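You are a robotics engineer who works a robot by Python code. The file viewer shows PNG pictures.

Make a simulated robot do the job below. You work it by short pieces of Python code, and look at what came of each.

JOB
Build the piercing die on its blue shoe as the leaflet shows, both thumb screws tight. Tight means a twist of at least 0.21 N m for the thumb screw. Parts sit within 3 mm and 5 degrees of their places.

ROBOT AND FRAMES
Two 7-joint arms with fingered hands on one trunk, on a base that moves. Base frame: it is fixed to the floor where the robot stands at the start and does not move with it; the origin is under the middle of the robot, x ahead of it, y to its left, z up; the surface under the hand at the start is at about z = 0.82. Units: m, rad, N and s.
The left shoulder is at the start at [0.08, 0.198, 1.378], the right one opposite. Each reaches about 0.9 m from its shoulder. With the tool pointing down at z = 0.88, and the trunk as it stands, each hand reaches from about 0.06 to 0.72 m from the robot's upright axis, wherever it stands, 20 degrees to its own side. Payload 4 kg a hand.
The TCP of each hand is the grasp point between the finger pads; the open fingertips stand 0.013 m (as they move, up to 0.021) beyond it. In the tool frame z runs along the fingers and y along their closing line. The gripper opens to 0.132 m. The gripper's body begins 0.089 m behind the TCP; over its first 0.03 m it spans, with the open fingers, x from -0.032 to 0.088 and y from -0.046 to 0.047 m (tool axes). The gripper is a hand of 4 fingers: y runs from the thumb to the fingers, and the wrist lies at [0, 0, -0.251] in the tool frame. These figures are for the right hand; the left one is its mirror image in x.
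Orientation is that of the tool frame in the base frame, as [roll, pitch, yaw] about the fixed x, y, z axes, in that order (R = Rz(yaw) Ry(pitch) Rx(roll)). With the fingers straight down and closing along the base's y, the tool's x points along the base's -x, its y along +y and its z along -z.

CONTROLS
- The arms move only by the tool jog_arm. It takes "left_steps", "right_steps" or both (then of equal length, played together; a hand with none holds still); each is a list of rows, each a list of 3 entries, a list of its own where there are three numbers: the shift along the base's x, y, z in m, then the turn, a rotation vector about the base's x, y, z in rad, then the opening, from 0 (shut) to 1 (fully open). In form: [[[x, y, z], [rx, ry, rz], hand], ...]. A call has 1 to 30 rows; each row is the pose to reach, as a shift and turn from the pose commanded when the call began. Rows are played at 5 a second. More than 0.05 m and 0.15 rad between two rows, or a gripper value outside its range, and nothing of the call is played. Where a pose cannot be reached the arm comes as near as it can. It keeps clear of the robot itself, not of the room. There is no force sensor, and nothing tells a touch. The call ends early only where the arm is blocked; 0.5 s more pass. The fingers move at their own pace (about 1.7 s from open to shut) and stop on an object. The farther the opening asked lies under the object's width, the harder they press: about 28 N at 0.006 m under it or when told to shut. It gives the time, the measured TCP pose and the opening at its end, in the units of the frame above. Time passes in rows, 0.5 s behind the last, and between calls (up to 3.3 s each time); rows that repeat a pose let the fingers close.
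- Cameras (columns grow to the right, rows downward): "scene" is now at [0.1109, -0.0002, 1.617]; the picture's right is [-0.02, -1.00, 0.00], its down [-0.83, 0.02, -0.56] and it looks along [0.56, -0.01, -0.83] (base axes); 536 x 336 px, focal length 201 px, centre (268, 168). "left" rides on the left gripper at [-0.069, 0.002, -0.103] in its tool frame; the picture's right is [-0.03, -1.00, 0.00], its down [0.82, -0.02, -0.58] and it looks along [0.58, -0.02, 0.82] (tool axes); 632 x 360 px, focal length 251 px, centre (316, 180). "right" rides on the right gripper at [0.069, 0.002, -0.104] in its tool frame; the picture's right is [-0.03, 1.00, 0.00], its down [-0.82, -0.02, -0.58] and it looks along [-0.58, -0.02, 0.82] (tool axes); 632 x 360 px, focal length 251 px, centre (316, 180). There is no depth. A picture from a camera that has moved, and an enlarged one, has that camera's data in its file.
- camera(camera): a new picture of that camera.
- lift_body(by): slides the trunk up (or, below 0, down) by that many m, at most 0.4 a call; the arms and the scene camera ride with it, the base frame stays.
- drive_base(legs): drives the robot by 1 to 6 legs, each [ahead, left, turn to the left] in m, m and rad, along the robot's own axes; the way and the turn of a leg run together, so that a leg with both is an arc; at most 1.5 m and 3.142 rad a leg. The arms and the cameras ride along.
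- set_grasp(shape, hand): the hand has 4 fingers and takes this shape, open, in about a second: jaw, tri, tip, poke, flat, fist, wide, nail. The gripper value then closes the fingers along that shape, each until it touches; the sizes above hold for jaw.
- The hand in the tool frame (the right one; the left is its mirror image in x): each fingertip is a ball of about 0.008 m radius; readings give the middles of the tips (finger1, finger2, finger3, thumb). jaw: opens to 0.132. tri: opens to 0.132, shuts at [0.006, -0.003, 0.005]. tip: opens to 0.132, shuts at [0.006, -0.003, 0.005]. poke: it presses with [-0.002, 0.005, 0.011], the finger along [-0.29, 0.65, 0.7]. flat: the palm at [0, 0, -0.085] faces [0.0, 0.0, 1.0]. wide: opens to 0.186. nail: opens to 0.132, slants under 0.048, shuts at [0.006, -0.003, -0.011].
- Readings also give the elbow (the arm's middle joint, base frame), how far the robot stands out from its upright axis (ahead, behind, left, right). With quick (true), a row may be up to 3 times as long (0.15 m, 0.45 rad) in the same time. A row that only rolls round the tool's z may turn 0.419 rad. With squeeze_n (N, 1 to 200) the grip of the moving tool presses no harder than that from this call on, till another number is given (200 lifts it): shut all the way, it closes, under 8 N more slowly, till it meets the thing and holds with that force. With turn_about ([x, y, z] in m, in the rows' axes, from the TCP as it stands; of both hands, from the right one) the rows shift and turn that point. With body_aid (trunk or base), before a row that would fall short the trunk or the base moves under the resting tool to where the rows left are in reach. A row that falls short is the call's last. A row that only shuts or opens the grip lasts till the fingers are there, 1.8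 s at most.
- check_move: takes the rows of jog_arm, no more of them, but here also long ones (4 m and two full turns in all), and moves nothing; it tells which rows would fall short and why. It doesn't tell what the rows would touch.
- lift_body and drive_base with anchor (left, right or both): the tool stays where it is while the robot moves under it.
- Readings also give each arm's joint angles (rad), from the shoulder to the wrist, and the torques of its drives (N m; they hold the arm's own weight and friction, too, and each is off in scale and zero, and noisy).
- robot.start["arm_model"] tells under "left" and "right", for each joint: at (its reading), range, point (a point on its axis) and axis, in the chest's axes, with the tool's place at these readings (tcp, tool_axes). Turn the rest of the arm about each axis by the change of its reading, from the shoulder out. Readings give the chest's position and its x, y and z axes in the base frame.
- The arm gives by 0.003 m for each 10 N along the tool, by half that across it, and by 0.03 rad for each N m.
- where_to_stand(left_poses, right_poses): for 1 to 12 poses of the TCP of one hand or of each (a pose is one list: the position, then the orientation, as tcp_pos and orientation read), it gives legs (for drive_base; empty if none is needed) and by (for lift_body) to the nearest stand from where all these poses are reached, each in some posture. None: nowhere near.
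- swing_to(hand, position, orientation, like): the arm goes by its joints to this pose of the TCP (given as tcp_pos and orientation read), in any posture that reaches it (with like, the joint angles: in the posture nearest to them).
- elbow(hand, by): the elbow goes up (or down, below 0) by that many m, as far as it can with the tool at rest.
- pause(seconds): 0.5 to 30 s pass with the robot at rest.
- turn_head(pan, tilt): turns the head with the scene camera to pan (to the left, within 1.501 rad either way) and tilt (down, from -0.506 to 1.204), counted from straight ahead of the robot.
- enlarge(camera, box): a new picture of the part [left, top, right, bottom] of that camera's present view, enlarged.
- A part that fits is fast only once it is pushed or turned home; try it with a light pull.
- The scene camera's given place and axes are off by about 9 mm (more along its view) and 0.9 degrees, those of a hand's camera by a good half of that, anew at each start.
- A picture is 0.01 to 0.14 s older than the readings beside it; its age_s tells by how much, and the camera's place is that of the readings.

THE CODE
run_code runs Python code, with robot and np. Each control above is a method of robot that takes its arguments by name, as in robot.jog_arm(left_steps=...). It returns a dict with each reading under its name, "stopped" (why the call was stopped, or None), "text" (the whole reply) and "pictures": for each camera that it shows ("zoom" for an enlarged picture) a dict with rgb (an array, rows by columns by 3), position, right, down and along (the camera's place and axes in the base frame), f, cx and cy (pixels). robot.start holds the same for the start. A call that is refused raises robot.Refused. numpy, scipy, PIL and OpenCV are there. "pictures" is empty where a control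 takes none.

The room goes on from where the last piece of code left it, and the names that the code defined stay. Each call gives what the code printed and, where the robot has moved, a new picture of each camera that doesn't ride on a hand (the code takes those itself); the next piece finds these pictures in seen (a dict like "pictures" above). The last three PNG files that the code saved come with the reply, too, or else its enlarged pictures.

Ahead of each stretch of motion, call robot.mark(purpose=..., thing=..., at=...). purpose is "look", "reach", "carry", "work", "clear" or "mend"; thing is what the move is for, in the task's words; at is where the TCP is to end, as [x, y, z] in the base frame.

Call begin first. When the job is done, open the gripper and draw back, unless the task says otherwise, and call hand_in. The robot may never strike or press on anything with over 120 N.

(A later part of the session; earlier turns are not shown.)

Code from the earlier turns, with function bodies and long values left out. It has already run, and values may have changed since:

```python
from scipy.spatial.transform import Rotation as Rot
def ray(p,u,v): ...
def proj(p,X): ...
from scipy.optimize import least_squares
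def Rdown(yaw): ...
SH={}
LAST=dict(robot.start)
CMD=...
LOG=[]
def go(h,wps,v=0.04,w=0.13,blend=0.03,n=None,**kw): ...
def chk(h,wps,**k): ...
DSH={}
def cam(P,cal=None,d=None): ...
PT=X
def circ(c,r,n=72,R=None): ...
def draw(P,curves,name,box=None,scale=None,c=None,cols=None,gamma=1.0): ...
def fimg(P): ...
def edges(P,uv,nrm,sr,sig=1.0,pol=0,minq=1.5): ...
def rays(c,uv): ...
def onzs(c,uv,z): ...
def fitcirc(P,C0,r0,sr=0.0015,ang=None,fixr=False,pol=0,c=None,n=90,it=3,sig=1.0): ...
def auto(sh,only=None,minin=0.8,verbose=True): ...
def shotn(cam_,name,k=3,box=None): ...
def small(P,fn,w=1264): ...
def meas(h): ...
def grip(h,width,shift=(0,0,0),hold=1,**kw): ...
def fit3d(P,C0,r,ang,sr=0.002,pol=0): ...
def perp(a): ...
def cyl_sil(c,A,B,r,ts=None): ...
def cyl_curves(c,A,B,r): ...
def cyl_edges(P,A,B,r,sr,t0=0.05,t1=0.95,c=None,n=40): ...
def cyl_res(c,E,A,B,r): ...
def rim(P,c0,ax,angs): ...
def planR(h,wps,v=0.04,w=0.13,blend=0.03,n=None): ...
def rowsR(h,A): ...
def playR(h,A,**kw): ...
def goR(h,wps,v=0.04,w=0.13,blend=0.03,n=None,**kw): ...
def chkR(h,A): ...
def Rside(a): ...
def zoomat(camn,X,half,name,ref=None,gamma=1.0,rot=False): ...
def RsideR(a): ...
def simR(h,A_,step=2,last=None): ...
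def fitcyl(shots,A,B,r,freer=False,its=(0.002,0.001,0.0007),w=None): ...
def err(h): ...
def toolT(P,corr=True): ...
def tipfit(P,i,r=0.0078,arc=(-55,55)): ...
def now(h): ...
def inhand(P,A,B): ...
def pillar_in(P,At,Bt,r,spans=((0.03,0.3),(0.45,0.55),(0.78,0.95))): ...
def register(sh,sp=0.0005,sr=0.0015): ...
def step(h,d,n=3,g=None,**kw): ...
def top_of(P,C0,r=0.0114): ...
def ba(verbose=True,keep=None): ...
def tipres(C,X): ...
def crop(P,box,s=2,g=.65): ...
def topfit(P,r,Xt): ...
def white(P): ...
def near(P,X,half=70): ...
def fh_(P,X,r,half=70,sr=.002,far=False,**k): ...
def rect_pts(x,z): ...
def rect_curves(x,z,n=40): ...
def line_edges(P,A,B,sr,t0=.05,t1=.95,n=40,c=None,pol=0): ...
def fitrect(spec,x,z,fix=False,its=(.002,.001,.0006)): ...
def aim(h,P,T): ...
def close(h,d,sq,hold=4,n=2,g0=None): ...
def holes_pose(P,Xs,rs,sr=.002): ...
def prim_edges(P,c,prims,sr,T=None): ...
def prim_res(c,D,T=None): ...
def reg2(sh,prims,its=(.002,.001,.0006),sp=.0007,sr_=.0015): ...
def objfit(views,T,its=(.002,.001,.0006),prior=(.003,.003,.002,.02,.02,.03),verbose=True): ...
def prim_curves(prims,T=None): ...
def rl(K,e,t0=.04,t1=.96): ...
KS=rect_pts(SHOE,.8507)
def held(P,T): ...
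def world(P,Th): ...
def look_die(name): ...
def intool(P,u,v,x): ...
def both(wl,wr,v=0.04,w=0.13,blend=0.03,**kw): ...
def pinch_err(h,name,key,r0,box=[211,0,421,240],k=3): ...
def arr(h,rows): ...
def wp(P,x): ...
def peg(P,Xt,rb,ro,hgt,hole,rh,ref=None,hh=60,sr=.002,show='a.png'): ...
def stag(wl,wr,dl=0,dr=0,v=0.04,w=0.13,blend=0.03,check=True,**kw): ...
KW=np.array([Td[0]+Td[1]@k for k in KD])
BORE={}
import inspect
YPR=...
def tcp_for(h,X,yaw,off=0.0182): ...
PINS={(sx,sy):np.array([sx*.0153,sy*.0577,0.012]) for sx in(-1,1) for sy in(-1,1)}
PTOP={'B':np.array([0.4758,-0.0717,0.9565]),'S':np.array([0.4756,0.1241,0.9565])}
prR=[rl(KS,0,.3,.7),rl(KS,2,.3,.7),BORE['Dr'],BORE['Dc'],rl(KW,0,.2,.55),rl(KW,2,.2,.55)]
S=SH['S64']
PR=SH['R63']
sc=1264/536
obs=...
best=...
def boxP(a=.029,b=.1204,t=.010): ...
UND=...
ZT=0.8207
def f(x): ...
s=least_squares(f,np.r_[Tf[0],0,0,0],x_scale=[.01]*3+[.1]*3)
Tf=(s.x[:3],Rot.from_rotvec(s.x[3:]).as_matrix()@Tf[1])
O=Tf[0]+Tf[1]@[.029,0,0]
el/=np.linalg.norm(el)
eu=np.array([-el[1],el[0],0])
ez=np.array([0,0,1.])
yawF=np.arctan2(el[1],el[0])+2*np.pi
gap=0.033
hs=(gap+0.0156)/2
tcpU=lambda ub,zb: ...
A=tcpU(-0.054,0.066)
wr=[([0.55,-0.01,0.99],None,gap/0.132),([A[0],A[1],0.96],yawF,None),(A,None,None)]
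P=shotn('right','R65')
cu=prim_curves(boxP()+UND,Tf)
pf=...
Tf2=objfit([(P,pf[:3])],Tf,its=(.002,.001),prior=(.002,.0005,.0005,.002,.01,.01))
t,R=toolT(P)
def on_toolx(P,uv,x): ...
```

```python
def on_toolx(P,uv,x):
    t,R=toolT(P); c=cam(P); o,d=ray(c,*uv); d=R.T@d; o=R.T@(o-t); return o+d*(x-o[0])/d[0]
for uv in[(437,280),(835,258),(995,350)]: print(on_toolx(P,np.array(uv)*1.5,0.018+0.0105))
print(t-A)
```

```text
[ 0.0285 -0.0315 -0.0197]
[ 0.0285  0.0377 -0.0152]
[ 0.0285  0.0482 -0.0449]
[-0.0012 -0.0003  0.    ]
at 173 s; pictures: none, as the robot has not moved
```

```python
cor=np.array([0.0008,0.0002,0])
robot.mark(purpose='mend',thing='fallen stripper plate',at=[float(x) for x in tcpU(-0.0193,0.043)])
path=[(-0.054,0.058),(-0.0535,0.046),(-0.051,0.036),(-0.0455,0.0285),(-0.041,0.0285),(-0.036,0.0322),(-0.0305,0.036),(-0.025,0.0395),(-0.021,0.042),(-0.0193,0.043)]
c=CMD['right']
playR('right',[(tcpU(*q)+cor,c['R'],c['g']) for q in path]+[(tcpU(*path[-1])+cor,c['R'],0.0)]*5,squeeze_n=200)
print(LAST['right_fingertips'])
P=shotn('right','R66')
Tv=(O+ez*0.029,np.c_[-ez,el,-eu]); print(np.linalg.det(Tv[1]))
draw(P,prim_curves(boxP(),Tv),'a.png'); S=zoomat('scene',np.array([0.61,-0.12,0.84]),36,'b.png')
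```

```text
right t 177.8 tcp [ 0.6146 -0.1021  0.8681] meas-cmd mm [-1.9  0.7 -0.6] rot mrad [-4. -0.  4.] open 0.0118 stop None
   q [-0.555, -0.161, 1.026, 0.805, 2.447, 2.053, -0.625] tau [-0.44, 11.99, 14.48, 7.98, -0.09, 0.41, -0.23] chest [0.1799, 0.0001, 1.3734]
[[0.0181, 0.0105, 0.0007], [-0.0176, 0.0103, 0.0046], [-0.0182, -0.0087, 0.0048], [0.0178, -0.0084, 0.0024]]
1.0000000000000002
at 178 s; pictures: scene, a.png, b.png
```

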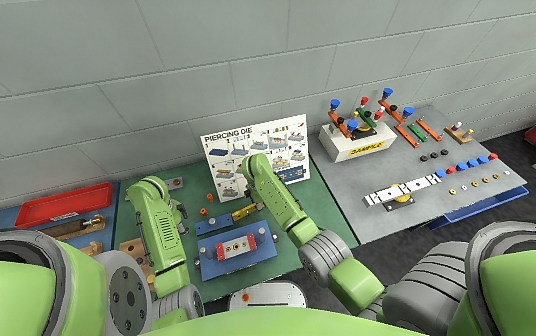

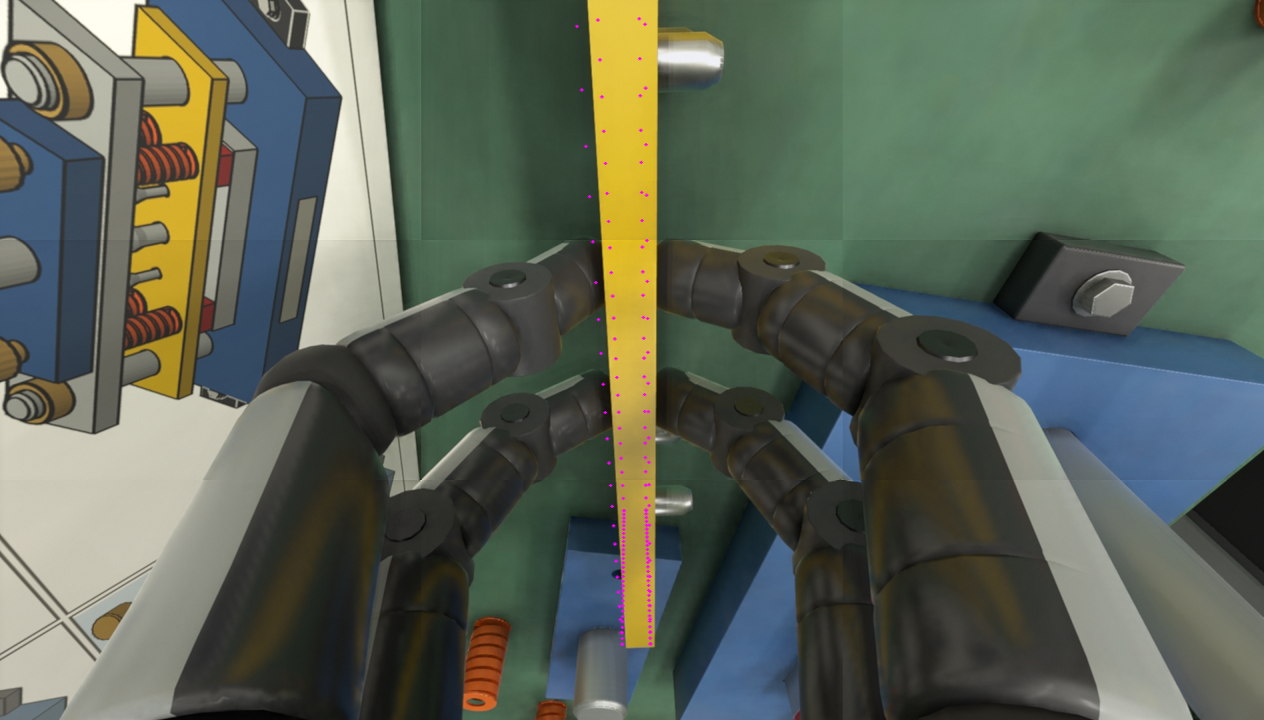

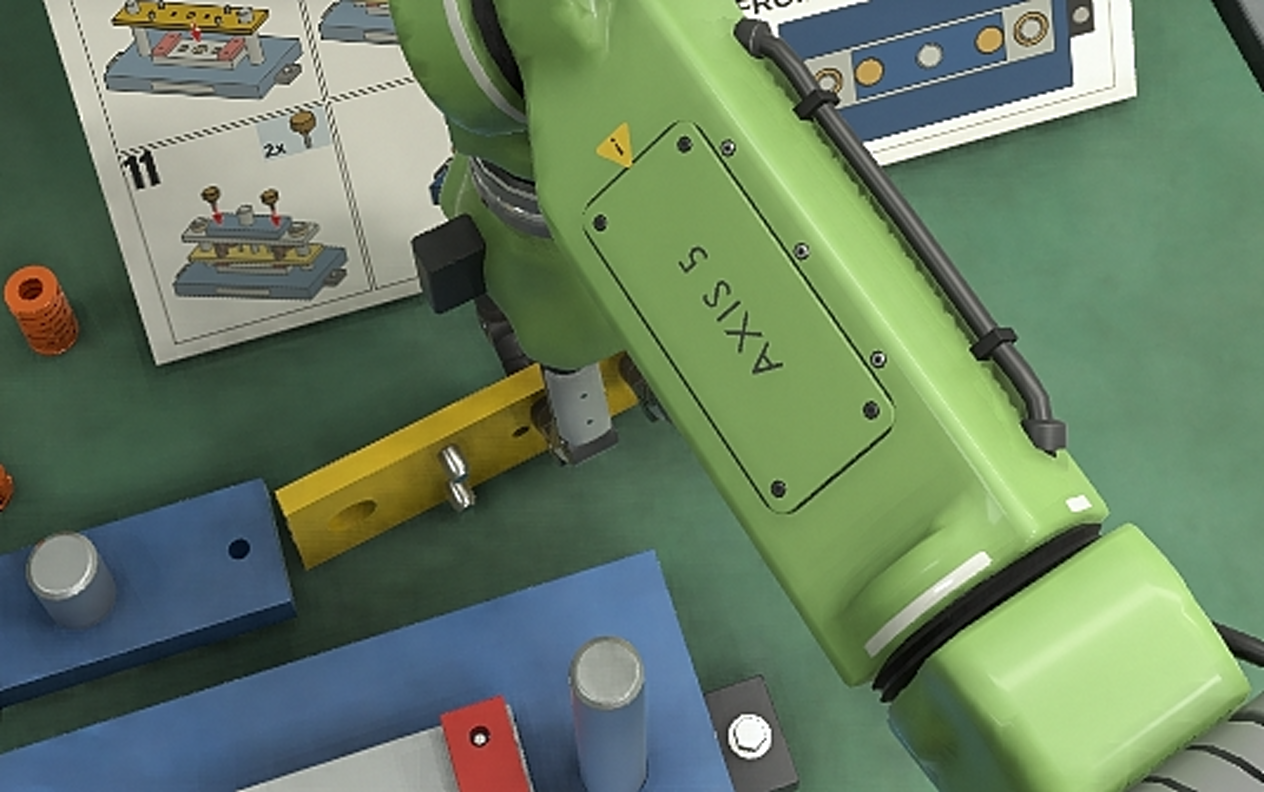

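```python
Tv0=(Tv[0]-eu*0.0016,Tv[1])
pv=[('l',[-.029,-.1204,0],[-.029,.1204,0],.02,.72),('l',[-.029,-.1204,-.01],[-.029,.1204,-.01],.02,.72),('l',[-.029,-.1204,0],[-.029,-.1204,-.01],.15,.85)]
Tv2=objfit([(P,pv)],Tv0,its=(.002,.001,.0006),prior=(.002,.002,.001,.005,.005,.01)); print(Tv2[0]-Tv[0],Rot.from_matrix(Tv2[1]@Tv[1].T).as_rotvec())
Thv=held(P,Tv2); print(Thv)
draw(P,prim_curves(pv,Tv2)+[np.array([Tv2[0]+Tv2[1]@p for p in PINS.values()])],'a.png')
phi=np.radians(22); l0=np.array([np.sin(phi),-np.cos(phi),0]); u2=np.array([np.cos(phi),np.sin(phi),0])
tau=np.arcsin(0.030/0.2188); l2=l0*np.cos(tau)-ez*np.sin(tau); n2=ez*np.cos(tau)+l0*np.sin(tau)
X0=np.array([0.5455-0.029/np.cos(phi),-0.1085,0.8507]); O2=X0+l2*(0.1204-0.022); print(O2, O2+l2*.1204, O2-l2*.1204)
Tl=(O2+n2*0.029-u2*0.010,np.c_[-n2,l2,-u2])
R2=Tl[1]@Thv[1].T; p2=Tl[0]-R2@Thv[0]; print(p2,Rot.from_matrix(R2).as_euler('xyz'))
```

```text
obj [ 0.6096 -0.1064  0.8517] rot mrad [ 2127.3   200.7 -2122.6] [(28, -0.0), (30, 0.1), (30, -0.1)]
[-0.0012 -0.0024  0.002 ] [ 0.0025 -0.002  -0.0026]
(array([0.0034, 0.0062, 0.0175]), array([[-0.0046,  1.    , -0.0064],
       [-0.0031,  0.0064,  1.    ],
       [ 1.    ,  0.0047,  0.003 ]]))
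[ 0.5507 -0.1989  0.8372] [ 0.5954 -0.3095  0.8207] [ 0.5061 -0.0883  0.8537]
[ 0.5483 -0.2029  0.8837] [ 3.1394  0.1329 -1.1804]
at 178 s; pictures: a.png
```

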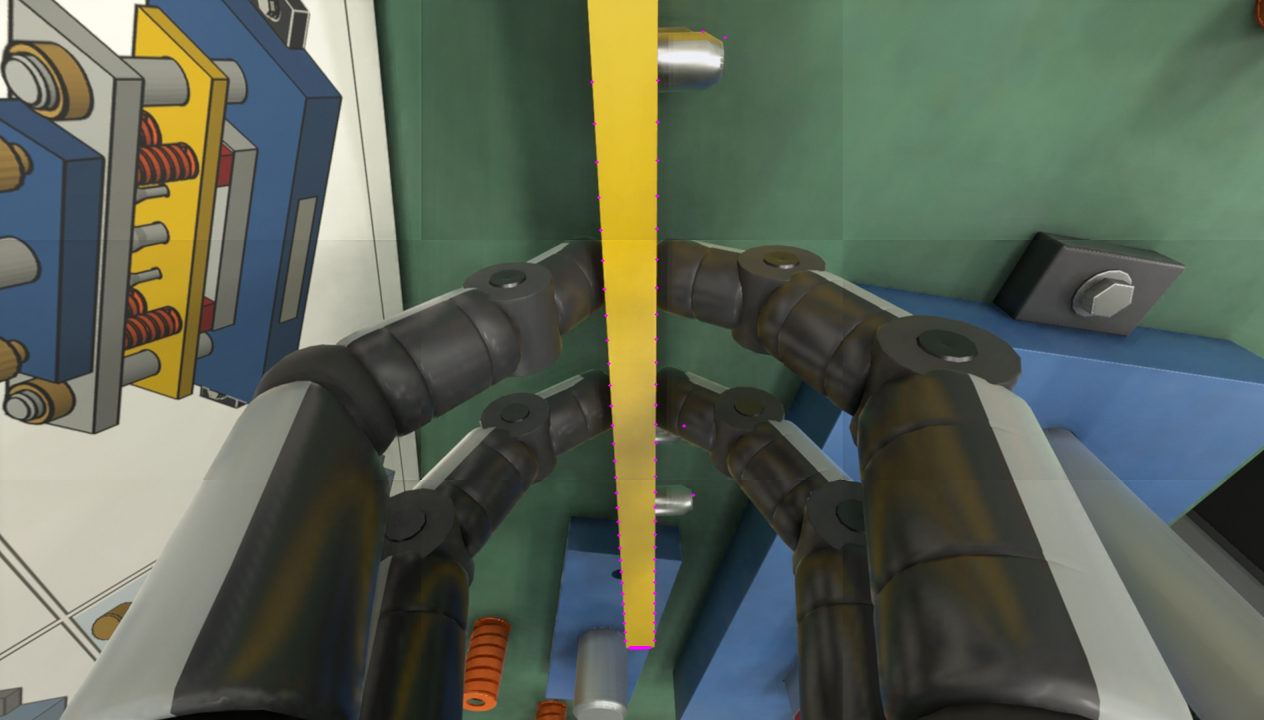

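```python
c=cam(P); D=prim_edges(P,c,pv,.0006,Tv2)
mk=lambda x:(Tv2[0]+x[:3],Rot.from_rotvec(x[3:]).as_matrix()@Tv2[1])
def f(x):
    T=mk(x); r=[v/2 for v in prim_res(c,D,T)]
    r.append((proj(c,T[0]+T[1]@PINS[(-1,1)])-np.array([724,60])*1.5)/1.5); r.append((proj(c,T[0]+T[1]@PINS[(-1,-1)])-np.array([692,500])*1.5)/1.5)
    r.append(x/[.003,.003,.002,.02,.02,.02]); return np.concatenate(r)
s=least_squares(f,np.zeros(6),x_scale=1e-3); Tv3=mk(s.x); Thv=held(P,Tv3); print(Thv, np.round(s.fun[-10:-6],1), Tv3[0])
R2=Tl[1]@Thv[1].T; p2=Tl[0]-R2@Thv[0]; print(p2,Rot.from_matrix(R2).as_euler('xyz'))
c=CMD['right']; p0=c['p'].copy()
Rm=Rot.from_rotvec(0.5*Rot.from_matrix(R2@c['R'].T).as_rotvec()).as_matrix()@c['R']
wps=[(p0+el*0.008+ez*0.014,None,None),(p0+el*0.06+[-0.012,0,0.026],Rm,None),(p2+[0.008,0,0.016],R2,None),(p2+[0,0,0.004],R2,None)]
A=planR('right',wps,v=0.016,w=0.05,blend=0.015)
for p,R,g in A:
    T=(p+R@Thv[0],R@Thv[1]); print(np.round(T[0]+T[1]@[.029,-.1204,0],3),np.round(T[0]+T[1]@[.029,.1204,0],3))
print(robot.check_move(right_steps=rowsR('right',A))['text'].split('\n')[0])
```

```text
(array([0.0004, 0.0061, 0.0176]), array([[ 0.0077,  0.9999, -0.0065],
       [-0.0077,  0.0066,  0.9999],
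       [ 0.9999, -0.0076,  0.0077]])) [-0.1 -0.1  0.3 -0.1] [ 0.6092 -0.1034  0.8516]
[ 0.5495 -0.2059  0.8834] [ 3.1348  0.1452 -1.1802]
[0.59  0.01  0.827] [ 0.633 -0.226  0.829]
[0.589 0.    0.837] [ 0.635 -0.236  0.837]
[ 0.584 -0.015  0.844] [ 0.638 -0.25   0.838]
[ 0.58  -0.031  0.85 ] [ 0.64  -0.264  0.839]
[ 0.571 -0.046  0.856] [ 0.639 -0.277  0.84 ]
[ 0.557 -0.058  0.86 ] [ 0.63  -0.286  0.839]
[ 0.541 -0.068  0.863] [ 0.619 -0.294  0.839]
[ 0.526 -0.078  0.866] [ 0.609 -0.302  0.838]
[ 0.51  -0.088  0.868] [ 0.598 -0.31   0.836]
[ 0.5   -0.092  0.862] [ 0.589 -0.313  0.829]
[ 0.497 -0.092  0.858] [ 0.586 -0.313  0.825]
every row is in reach
at 178 s; pictures: scene
```

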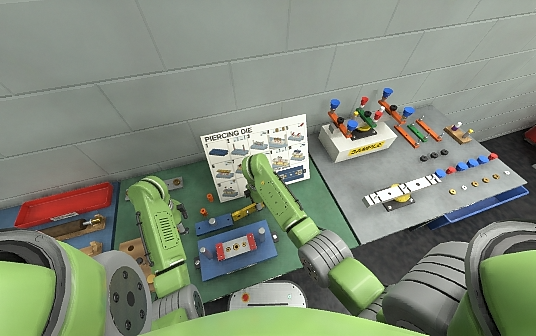

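```python
robot.mark(purpose='mend',thing='fallen stripper plate',at=[float(x) for x in p2])
wps[1]=(wps[1][0]+[0,0,0.003],Rm,None)
goR('right',wps,v=0.016,w=0.05,blend=0.015)
print(LAST['right_fingertips'])
P=shotn('right','R67'); Tw=world(P,Thv)
draw(P,prim_curves(pv,Tw)+[np.array([Tw[0]+Tw[1]@p for p in PINS.values()])]+prim_curves([rl(KS,0),rl(KS,3)]),'a.png'); print(Tw[0]-Tl[0])
```

```text
right t 181.3 tcp [ 0.5487 -0.2059  0.8898] meas-cmd mm [-0.8  0.   2.4] rot mrad [-2. -1. -6.] open 0.0116 stop None
   q [-0.225, -0.515, 1.286, 0.934, 2.484, 2.213, -1.222] tau [-0.91, 11.09, 16.47, 10.28, 0.46, 0.58, -0.32] chest [0.1794, -0.0011, 1.3751]
[[0.0181, 0.0105, 0.0007], [-0.018, 0.0092, 0.0035], [-0.0182, -0.0087, 0.0048], [0.0196, -0.0079, 0.0042]]
[-0.0006 -0.      0.0069]
at 181 s; pictures: scene, a.png
```

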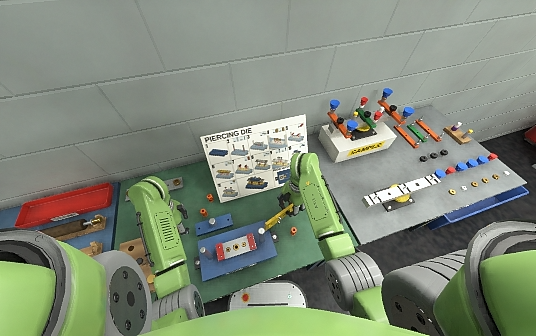

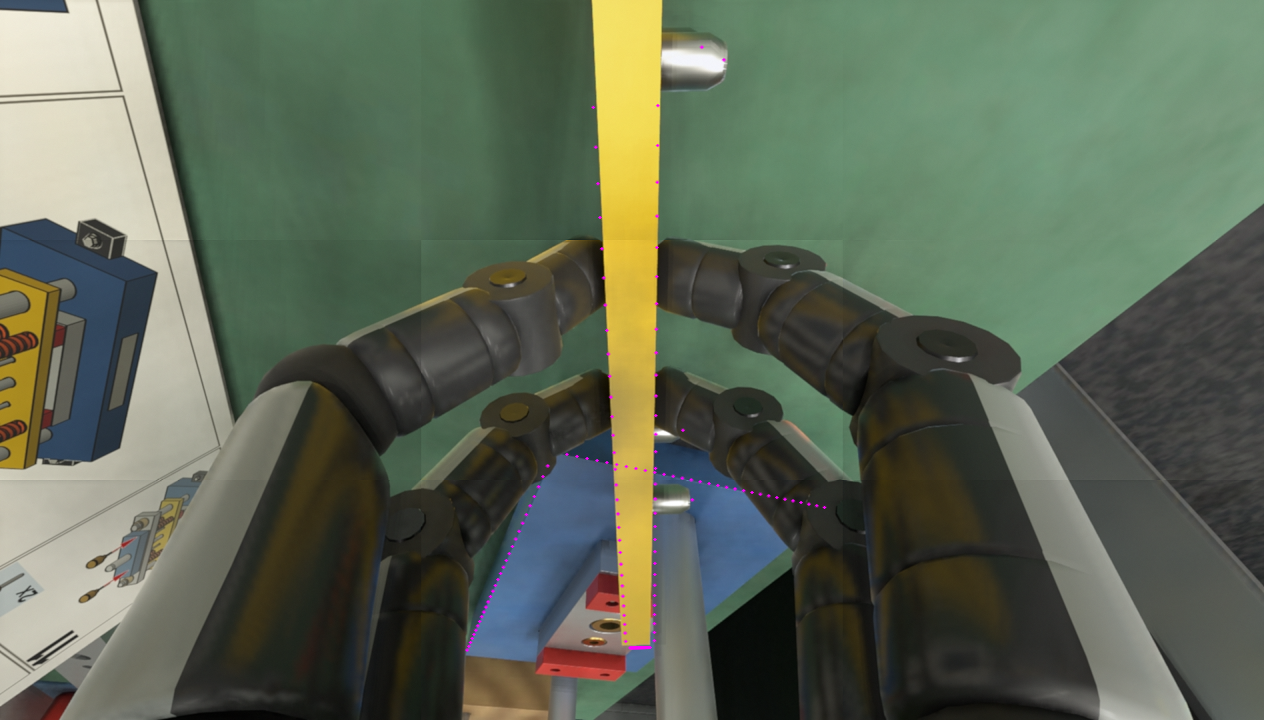

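```python
c=CMD['right']; off=c['p']-toolT(P)[0]; print(off)
def tq(up,z,gp): return (O2+u2*(up-(gp+.0156)/2)+n2*(z+.005)+off*[1,1,.8]-l2*0.0004,R2,gp/.132)
K=np.array([(0.0112,0.042,0.014),(0.018,0.0415,0.014),(0.025,0.0395,0.014),(0.031,0.0365,0.019),(0.038,0.032,0.027),(0.0445,0.026,0.036),(0.050,0.019,0.046),(0.055,0.011,0.056),(0.059,0.003,0.065),(0.0645,0.0,0.072),(0.0705,0.001,0.076),(0.074,0.002,0.076)])
rows=[(c['p']+[0.0005,0,-0.004],R2,0.0),(c['p']+[0.0006,0,-0.0066],R2,0.0),(c['p']+[0.0006,0,-0.0066],R2,0.0)]
ts=[0,1,2,3,3.6,4.2,4.7,5.2,5.7,6.2,6.7,7.2,7.7,8.3,9,10,11]
rows+=[tq(*[np.interp(t,np.arange(len(K)),K[:,j]) for j in range(3)]) for t in ts]
print(rows[2][0],rows[3][0])
print(robot.check_move(right_steps=rowsR('right',rows))['text'].split('\n')[0])
robot.mark(purpose='mend',thing='fallen stripper plate',at=[float(x) for x in rows[-1][0]])
playR('right',rows)
P=shotn('right','R68')
Tp=(O2+u2*0.029+n2*0.0105,np.c_[-u2,l2,n2]); print(np.linalg.det(Tp[1]))
draw(P,prim_curves(boxP(),Tp)+prim_curves([rl(KS,0),rl(KS,3)]),'a.png'); S=zoomat('scene',np.array([0.56,-0.19,0.84]),36,'b.png')
```

```text
[ 0.0006  0.     -0.0029]
[ 0.5501 -0.2059  0.8808] [ 0.5502 -0.2058  0.8815]
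every row is in reach
right t 185.7 tcp [ 0.5766 -0.1897  0.8425] meas-cmd mm [-1.1 -0.9  0.6] rot mrad [-6. 10. -4.] open 0.0823 stop None
   q [-0.274, -0.314, 1.079, 0.836, 2.574, 2.054, -1.093] tau [-0.82, 8.85, 12.68, 7.49, 0.05, 0.25, -0.27] chest [0.18, -0.0012, 1.3751]
1.0
at 186 s; pictures: scene, a.png, b.png
```

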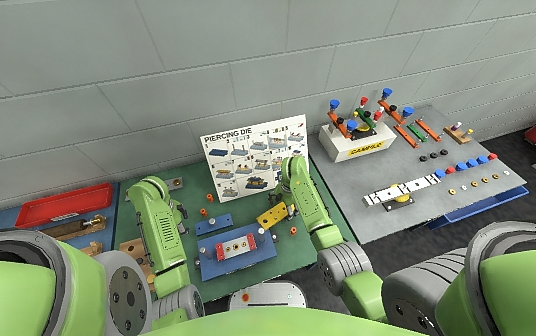

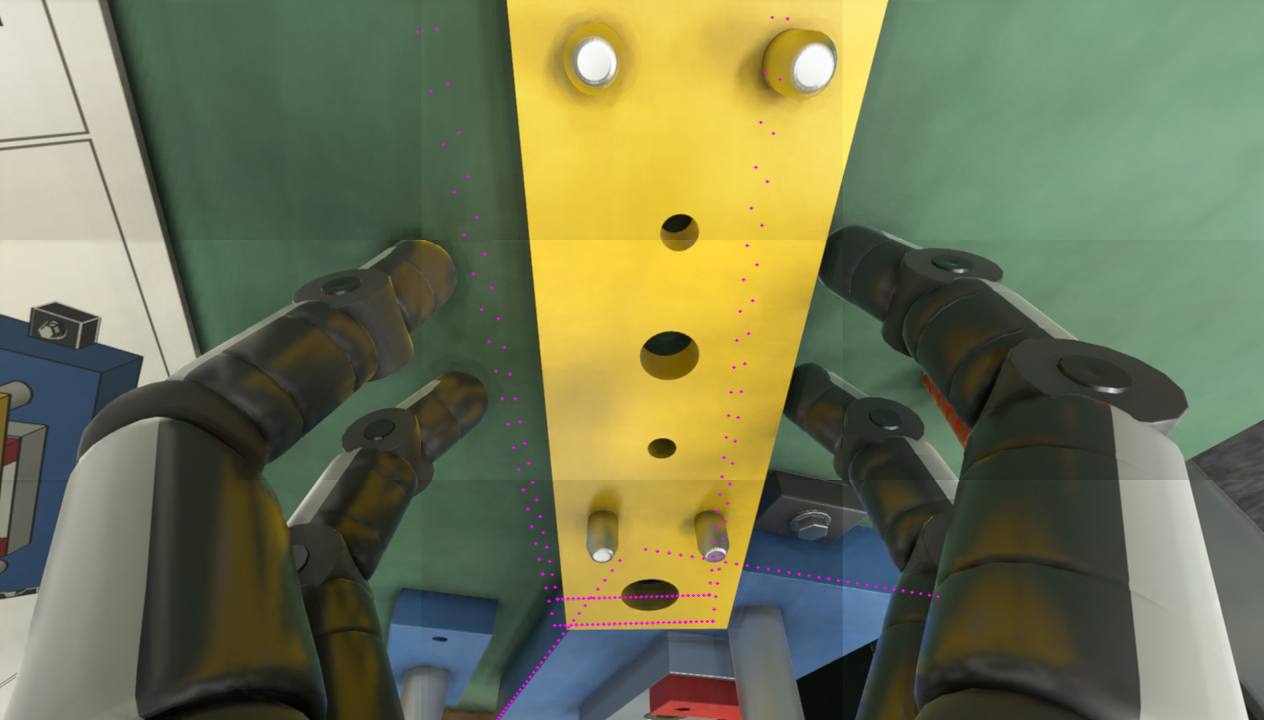

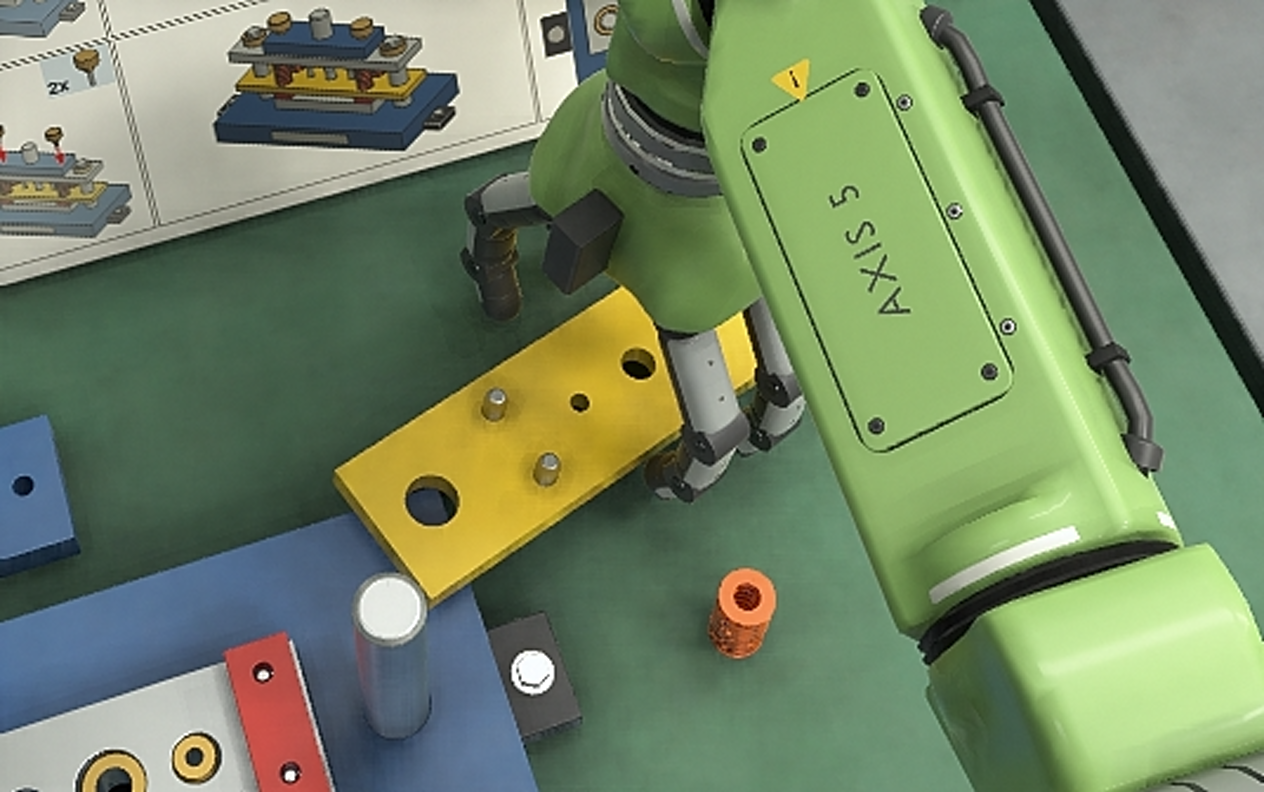

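```python
print(LAST['right_fingertips'])
pts=[((679,232),[0,.029,0]),((669,355),[0,0,0]),((662,448),[0,-.029,0]),((650,595),[0,-.098,0]),((567,629),[-.029,-.1204,0]),((727,628),[.029,-.1204,0]),((595,62),[-.0153,.0577,.012]),((814,66),[.0153,.0577,.012])]
mk=lambda x:(Tp[0]+x[:3],Rot.from_rotvec(x[3:]).as_matrix()@Tp[1]); c=cam(P)
s=least_squares(lambda x:np.concatenate([proj(c,mk(x)[0]+mk(x)[1]@np.array(k))-np.array(uv)*1.5 for uv,k in pts]),np.zeros(6),x_scale=1e-3); print(s.cost,s.x)
Tq=objfit([(P,YPR)],mk(s.x),its=(.001,.0006),prior=(.003,.003,.003,.03,.03,.03))
print(held(P,Tq), Rot.from_matrix(Tq[1]@Tp[1].T).as_rotvec())
for k in([.029,.1204,-.01],[-.029,.1204,-.01],[.029,-.1204,-.01],[-.029,-.1204,-.01]): print(Tq[0]+Tq[1]@k)
draw(P,prim_curves(YPR,Tq),'a.png');
```

```text
[[0.0177, 0.0609, 0.0055], [-0.0182, 0.0464, 0.0047], [-0.0181, -0.0452, 0.0041], [0.0175, -0.0461, 0.0049]]
5.03770382320063 [-0.0103 -0.0046  0.0019  0.003  -0.0035 -0.0543]
obj [ 0.5676 -0.1935  0.8492] rot mrad [  -36.6   201.1 -2805. ] [(28, -0.1), (30, -0.1), (30, 0.2), (16, -1.0), (28, -1.6), (30, -0.6), (16, 0.0)]
(array([ 0.001 ,  0.0096, -0.0046]), array([[-0.0537,  0.9986, -0.0007],
       [ 0.9984,  0.0537,  0.015 ],
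       [ 0.015 ,  0.0001, -0.9999]])) [ 0.0048  0.0041 -0.0538]
[ 0.5783 -0.3143  0.8221]
[ 0.6332 -0.2955  0.822 ]
[ 0.5011 -0.0888  0.8565]
[ 0.556  -0.07    0.8564]
at 186 s; pictures: a.png
```

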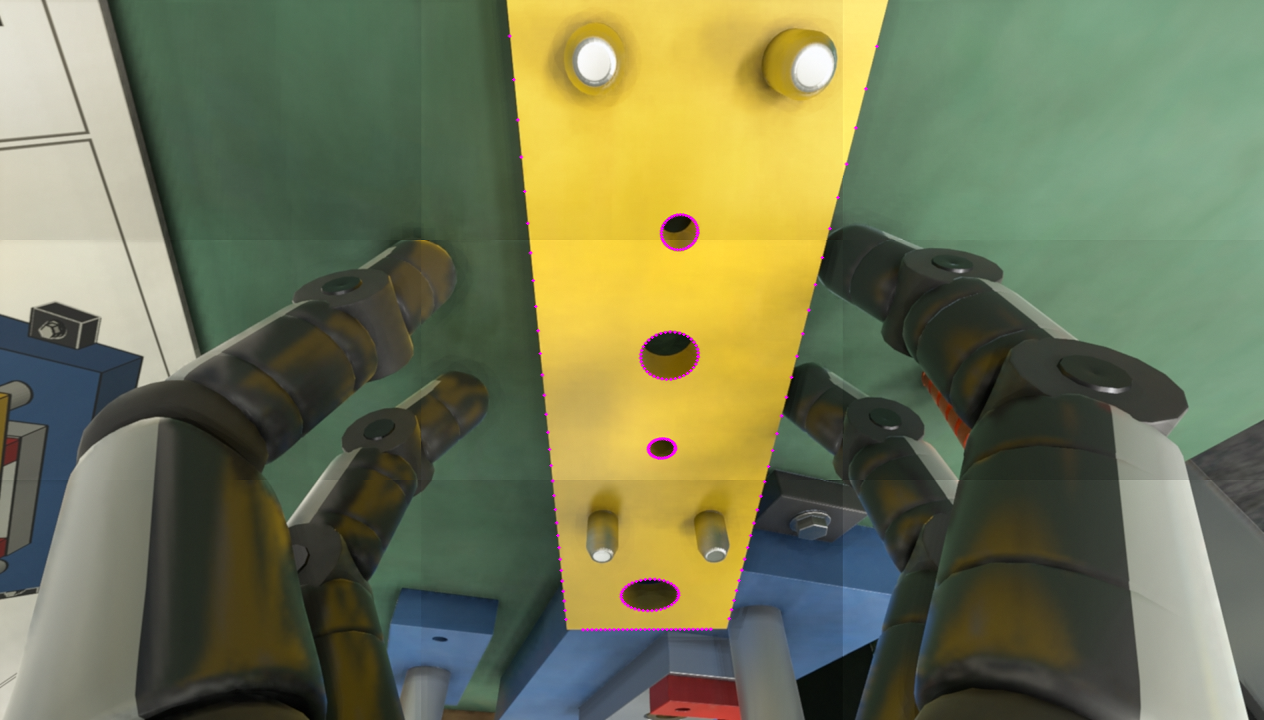

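```python
M=np.array([[0,1,0],[1,0,0],[0,0,-1.]]); t,R=toolT(P); c=CMD['right']
Rt=Tq[1]@M; pt=Tq[0]-0.0030*Tq[1][:,2]
Rc=Rt@R.T@c['R']; U,_,Vt=np.linalg.svd(Rc); Rc=U@Vt; pc=c['p']+(pt-t)*0.92; print(pt-t)
robot.mark(purpose='mend',thing='fallen stripper plate',at=[float(x) for x in pc])
Rh=Rot.from_rotvec(0.6*Rot.from_matrix(Rc@c['R'].T).as_rotvec()).as_matrix()@c['R']
playR('right',[(c['p']+(pc-c['p'])*.6,Rh,c['g']),(pc,Rc,c['g']),(pc,Rc,0.52)]+[(pc,Rc,0.0)]*5,squeeze_n=200)
print(LAST['right_fingertips'])
P=shotn('right','R69'); Tq2=objfit([(P,YPR)],Tq,its=(.003,.001,.0006),prior=(.003,.003,.003,.03,.03,.03)); Thy=held(P,Tq2); print(Thy)
draw(P,prim_curves(YPR,Tq2),'a.png');
```

```text
[-0.0084 -0.0047  0.0015]
right t 188.6 tcp [ 0.5677 -0.1931  0.8436] meas-cmd mm [-2.2 -0.   0.3] rot mrad [-3.  1. -0.] open 0.0527 stop None
   q [-0.257, -0.377, 1.121, 0.855, 2.599, 2.026, -1.042] tau [-0.98, 10.57, 13.94, 8.65, 0.27, -0.14, -0.31] chest [0.1768, 0.0007, 1.3771]
[[0.0171, 0.0337, 0.0047], [-0.019, 0.0339, 0.0039], [-0.0179, -0.0332, 0.0038], [0.0182, -0.0331, 0.0036]]
obj [ 0.5696 -0.1955  0.848 ] rot mrad [  -36.8   198.5 -2801.7] [(28, -0.2), (25, -0.1), (28, 0.1), (13, -1.0), (33, -1.5), (26, -0.7), (12, 0.1)]
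(array([ 0.0012,  0.0003, -0.0037]), array([[-0.0004,  1.    , -0.0015],
       [ 1.    ,  0.0004, -0.0002],
       [-0.0002, -0.0015, -1.    ]]))
at 189 s; pictures: scene, a.png
```

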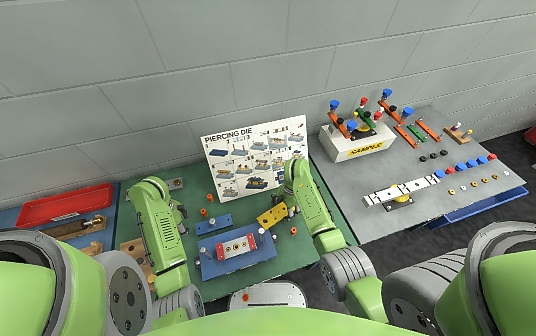

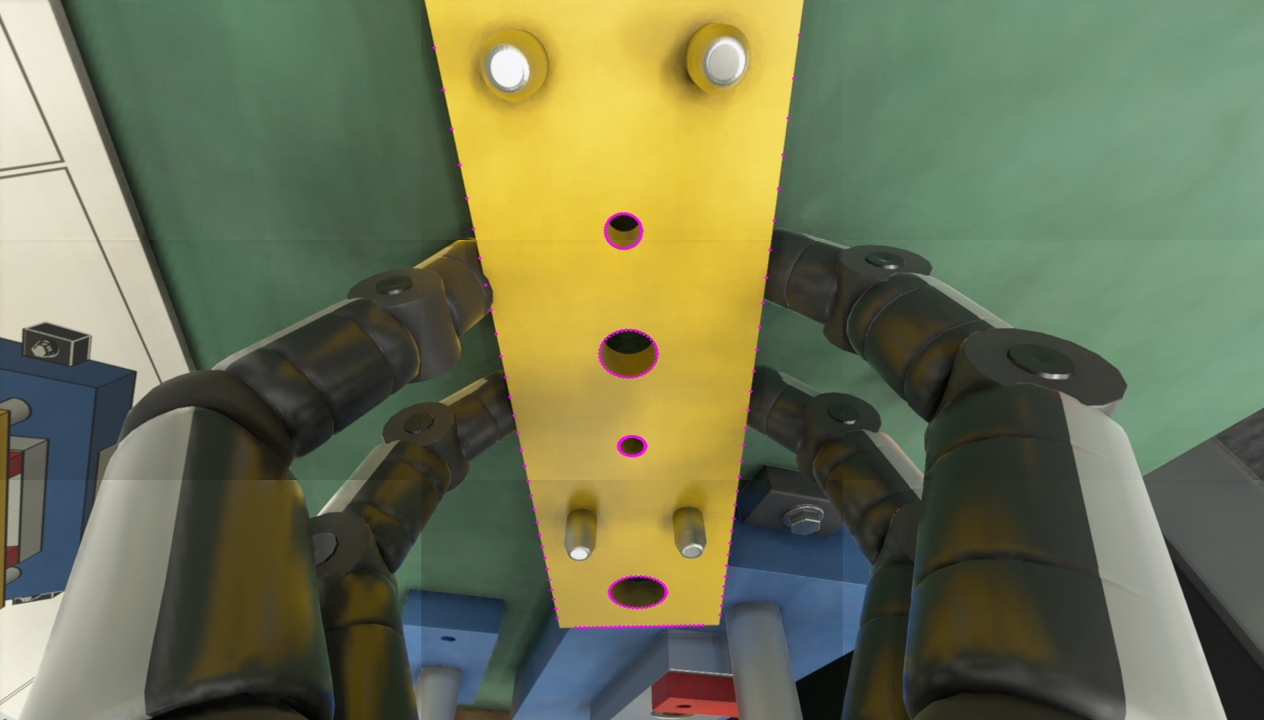

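```python
robot.mark(purpose='carry',thing='stripper plate',at=[0.4756,0.0262,0.975])
c=CMD['right']; Rl=Rdown(1.5*np.pi+0.26)
goR('right',[(c['p']+[0,0,0.012],None,None),(c['p']+[0,0.0,0.04],Rl,None)],v=0.012,w=0.045,blend=0.008)
P=shotn('right','R70'); Tw=objfit([(P,YPR)],world(P,Thy),its=(.003,.001,.0006),prior=(.003,.003,.003,.03,.03,.03)); Th2=held(P,Tw); print(Th2[0],Rot.from_matrix(Th2[1]@Thy[1].T).as_rotvec(),LAST['right_fingertips'])
draw(P,prim_curves(YPR,Tw),'a.png');
```

```text
right t 190.4 tcp [ 0.5689 -0.1907  0.884 ] meas-cmd mm [-1.   2.4  0.7] rot mrad [-1.  3.  2.] open 0.0527 stop None
   q [-0.354, -0.475, 1.237, 0.948, 2.412, 2.114, -0.929] tau [-0.97, 11.57, 16.89, 10.44, -0.12, 0.2, -0.27] chest [0.1797, -0.0003, 1.3761]
obj [ 0.5686 -0.1925  0.8878] rot mrad [   -0.6    -4.6 -2881.8] [(30, -0.2), (27, -0.1), (28, 0.2), (30, -0.9), (32, -1.6), (35, -0.6), (40, 0.0)]
[ 0.0012  0.0002 -0.0032] [ 0.0028 -0.0002  0.0003] [[0.0171, 0.0337, 0.0047], [-0.019, 0.0339, 0.0039], [-0.0179, -0.0332, 0.0038], [0.0182, -0.0331, 0.0036]]
at 190 s; pictures: scene, a.png
```

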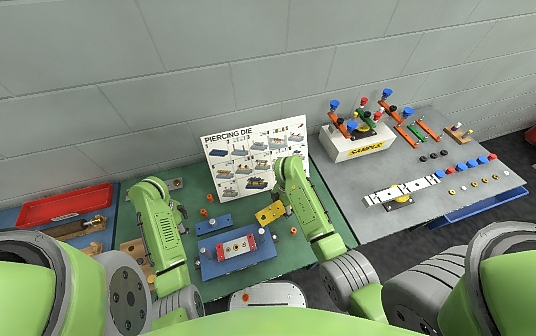

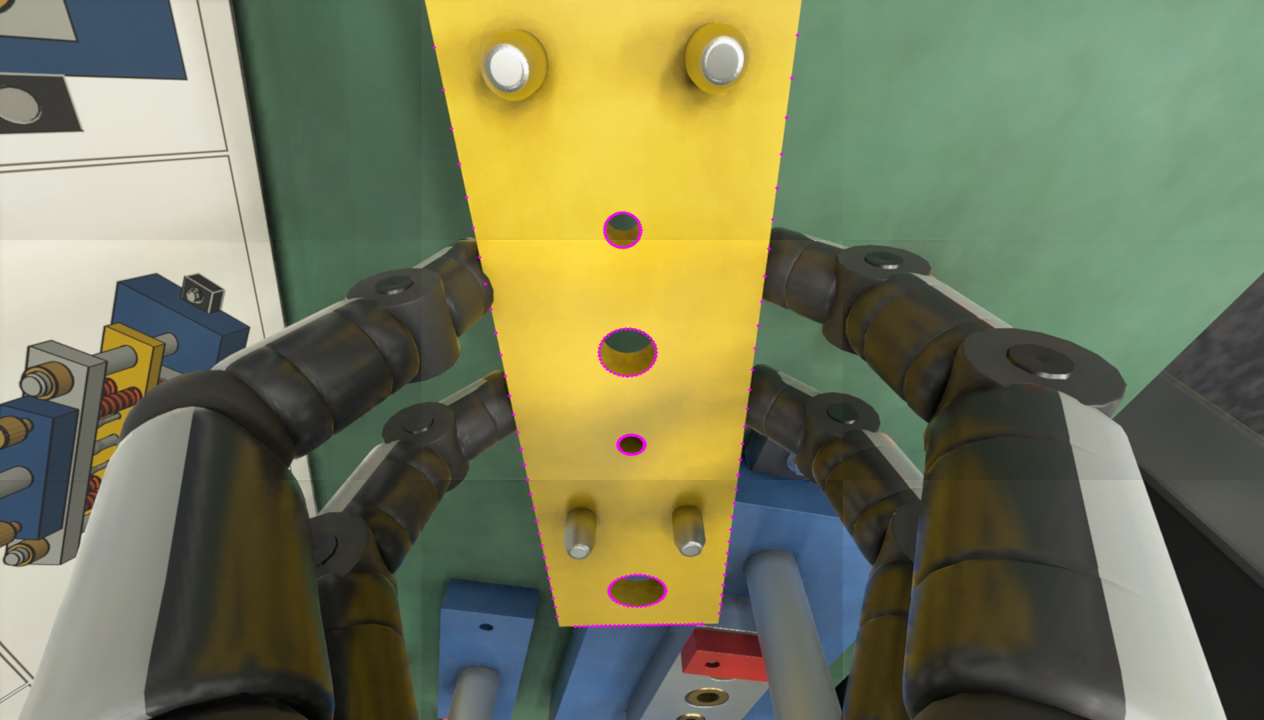

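```python
Thy=Th2
Rw=np.c_[[-1,0,0],[0,-1,0],[0,0,1.]]@Rot.from_rotvec([0,0,0.001]).as_matrix()
Rt=Rw@Thy[1].T; ctr=np.array([0.4754,0.0261,0.9565+0.010+0.007]); pt=ctr-Rt@Thy[0]; print(pt,Rot.from_matrix(Rt@Rdown(1.5*np.pi).T).as_rotvec())
wps=[([0.565,-0.16,0.95],Rdown(1.5*np.pi+0.12),None),([0.535,-0.06,0.992],Rt,None),([pt[0]+0.004,pt[1]-0.004,0.99],None,None),(pt+[0.001,0.0005,0.0015],None,None)]
A=planR('right',wps,v=0.025,w=0.06,blend=0.02); print(len(A),robot.check_move(right_steps=rowsR('right',A))['text'].split('\n')[0])
playR('right',A)
P=shotn('right','R71'); Tw=objfit([(P,YPR)],world(P,Thy),its=(.003,.001,.0006),prior=(.003,.003,.003,.03,.03,.03)); Th2=held(P,Tw); print(Th2[0],Rot.from_matrix(Th2[1]@Thy[1].T).as_rotvec(),LAST['right_fingertips'])
draw(P,prim_curves(YPR,Tw)+prim_curves([rl(KS,e) for e in range(4)])+[circ(PTOP['S'],.0075,30)],'a.png');
S=zoomat('scene',np.array([0.4756,0.1,0.95]),28,'b.png'); S['name']='S71'; SH['S71']=S
PL=shotn('left','L71'); small(PL,'c.png')
```

```text
[0.4756 0.0273 0.9703] [0.0013 0.0026 0.0017]
14 every row is in reach
right t 193.6 tcp [0.4759 0.0279 0.9718] meas-cmd mm [-0.7  0.1  0. ] rot mrad [-4.  2.  3.] open 0.0527 stop None
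   q [-1.007, -0.492, 1.356, 1.077, 2.129, 2.538, -0.309] tau [-0.64, 12.47, 16.44, 9.86, 0.03, 0.12, -0.32] chest [0.1791, 0.0014, 1.3757]
obj [0.4761 0.0278 0.9756] rot mrad [  -10.1    -0.9 -3136.7] [(29, 0.1), (26, 0.0), (23, 0.2), (36, -1.0), (31, -1.5), (36, -0.7), (34, -0.2)]
[ 0.0012  0.0001 -0.0029] [-0.0015 -0.0034 -0.0003] [[0.0171, 0.0337, 0.0047], [-0.019, 0.0339, 0.0039], [-0.0179, -0.0332, 0.0038], [0.0182, -0.0331, 0.0036]]
at 194 s; pictures: scene, a.png, b.png, c.png
```

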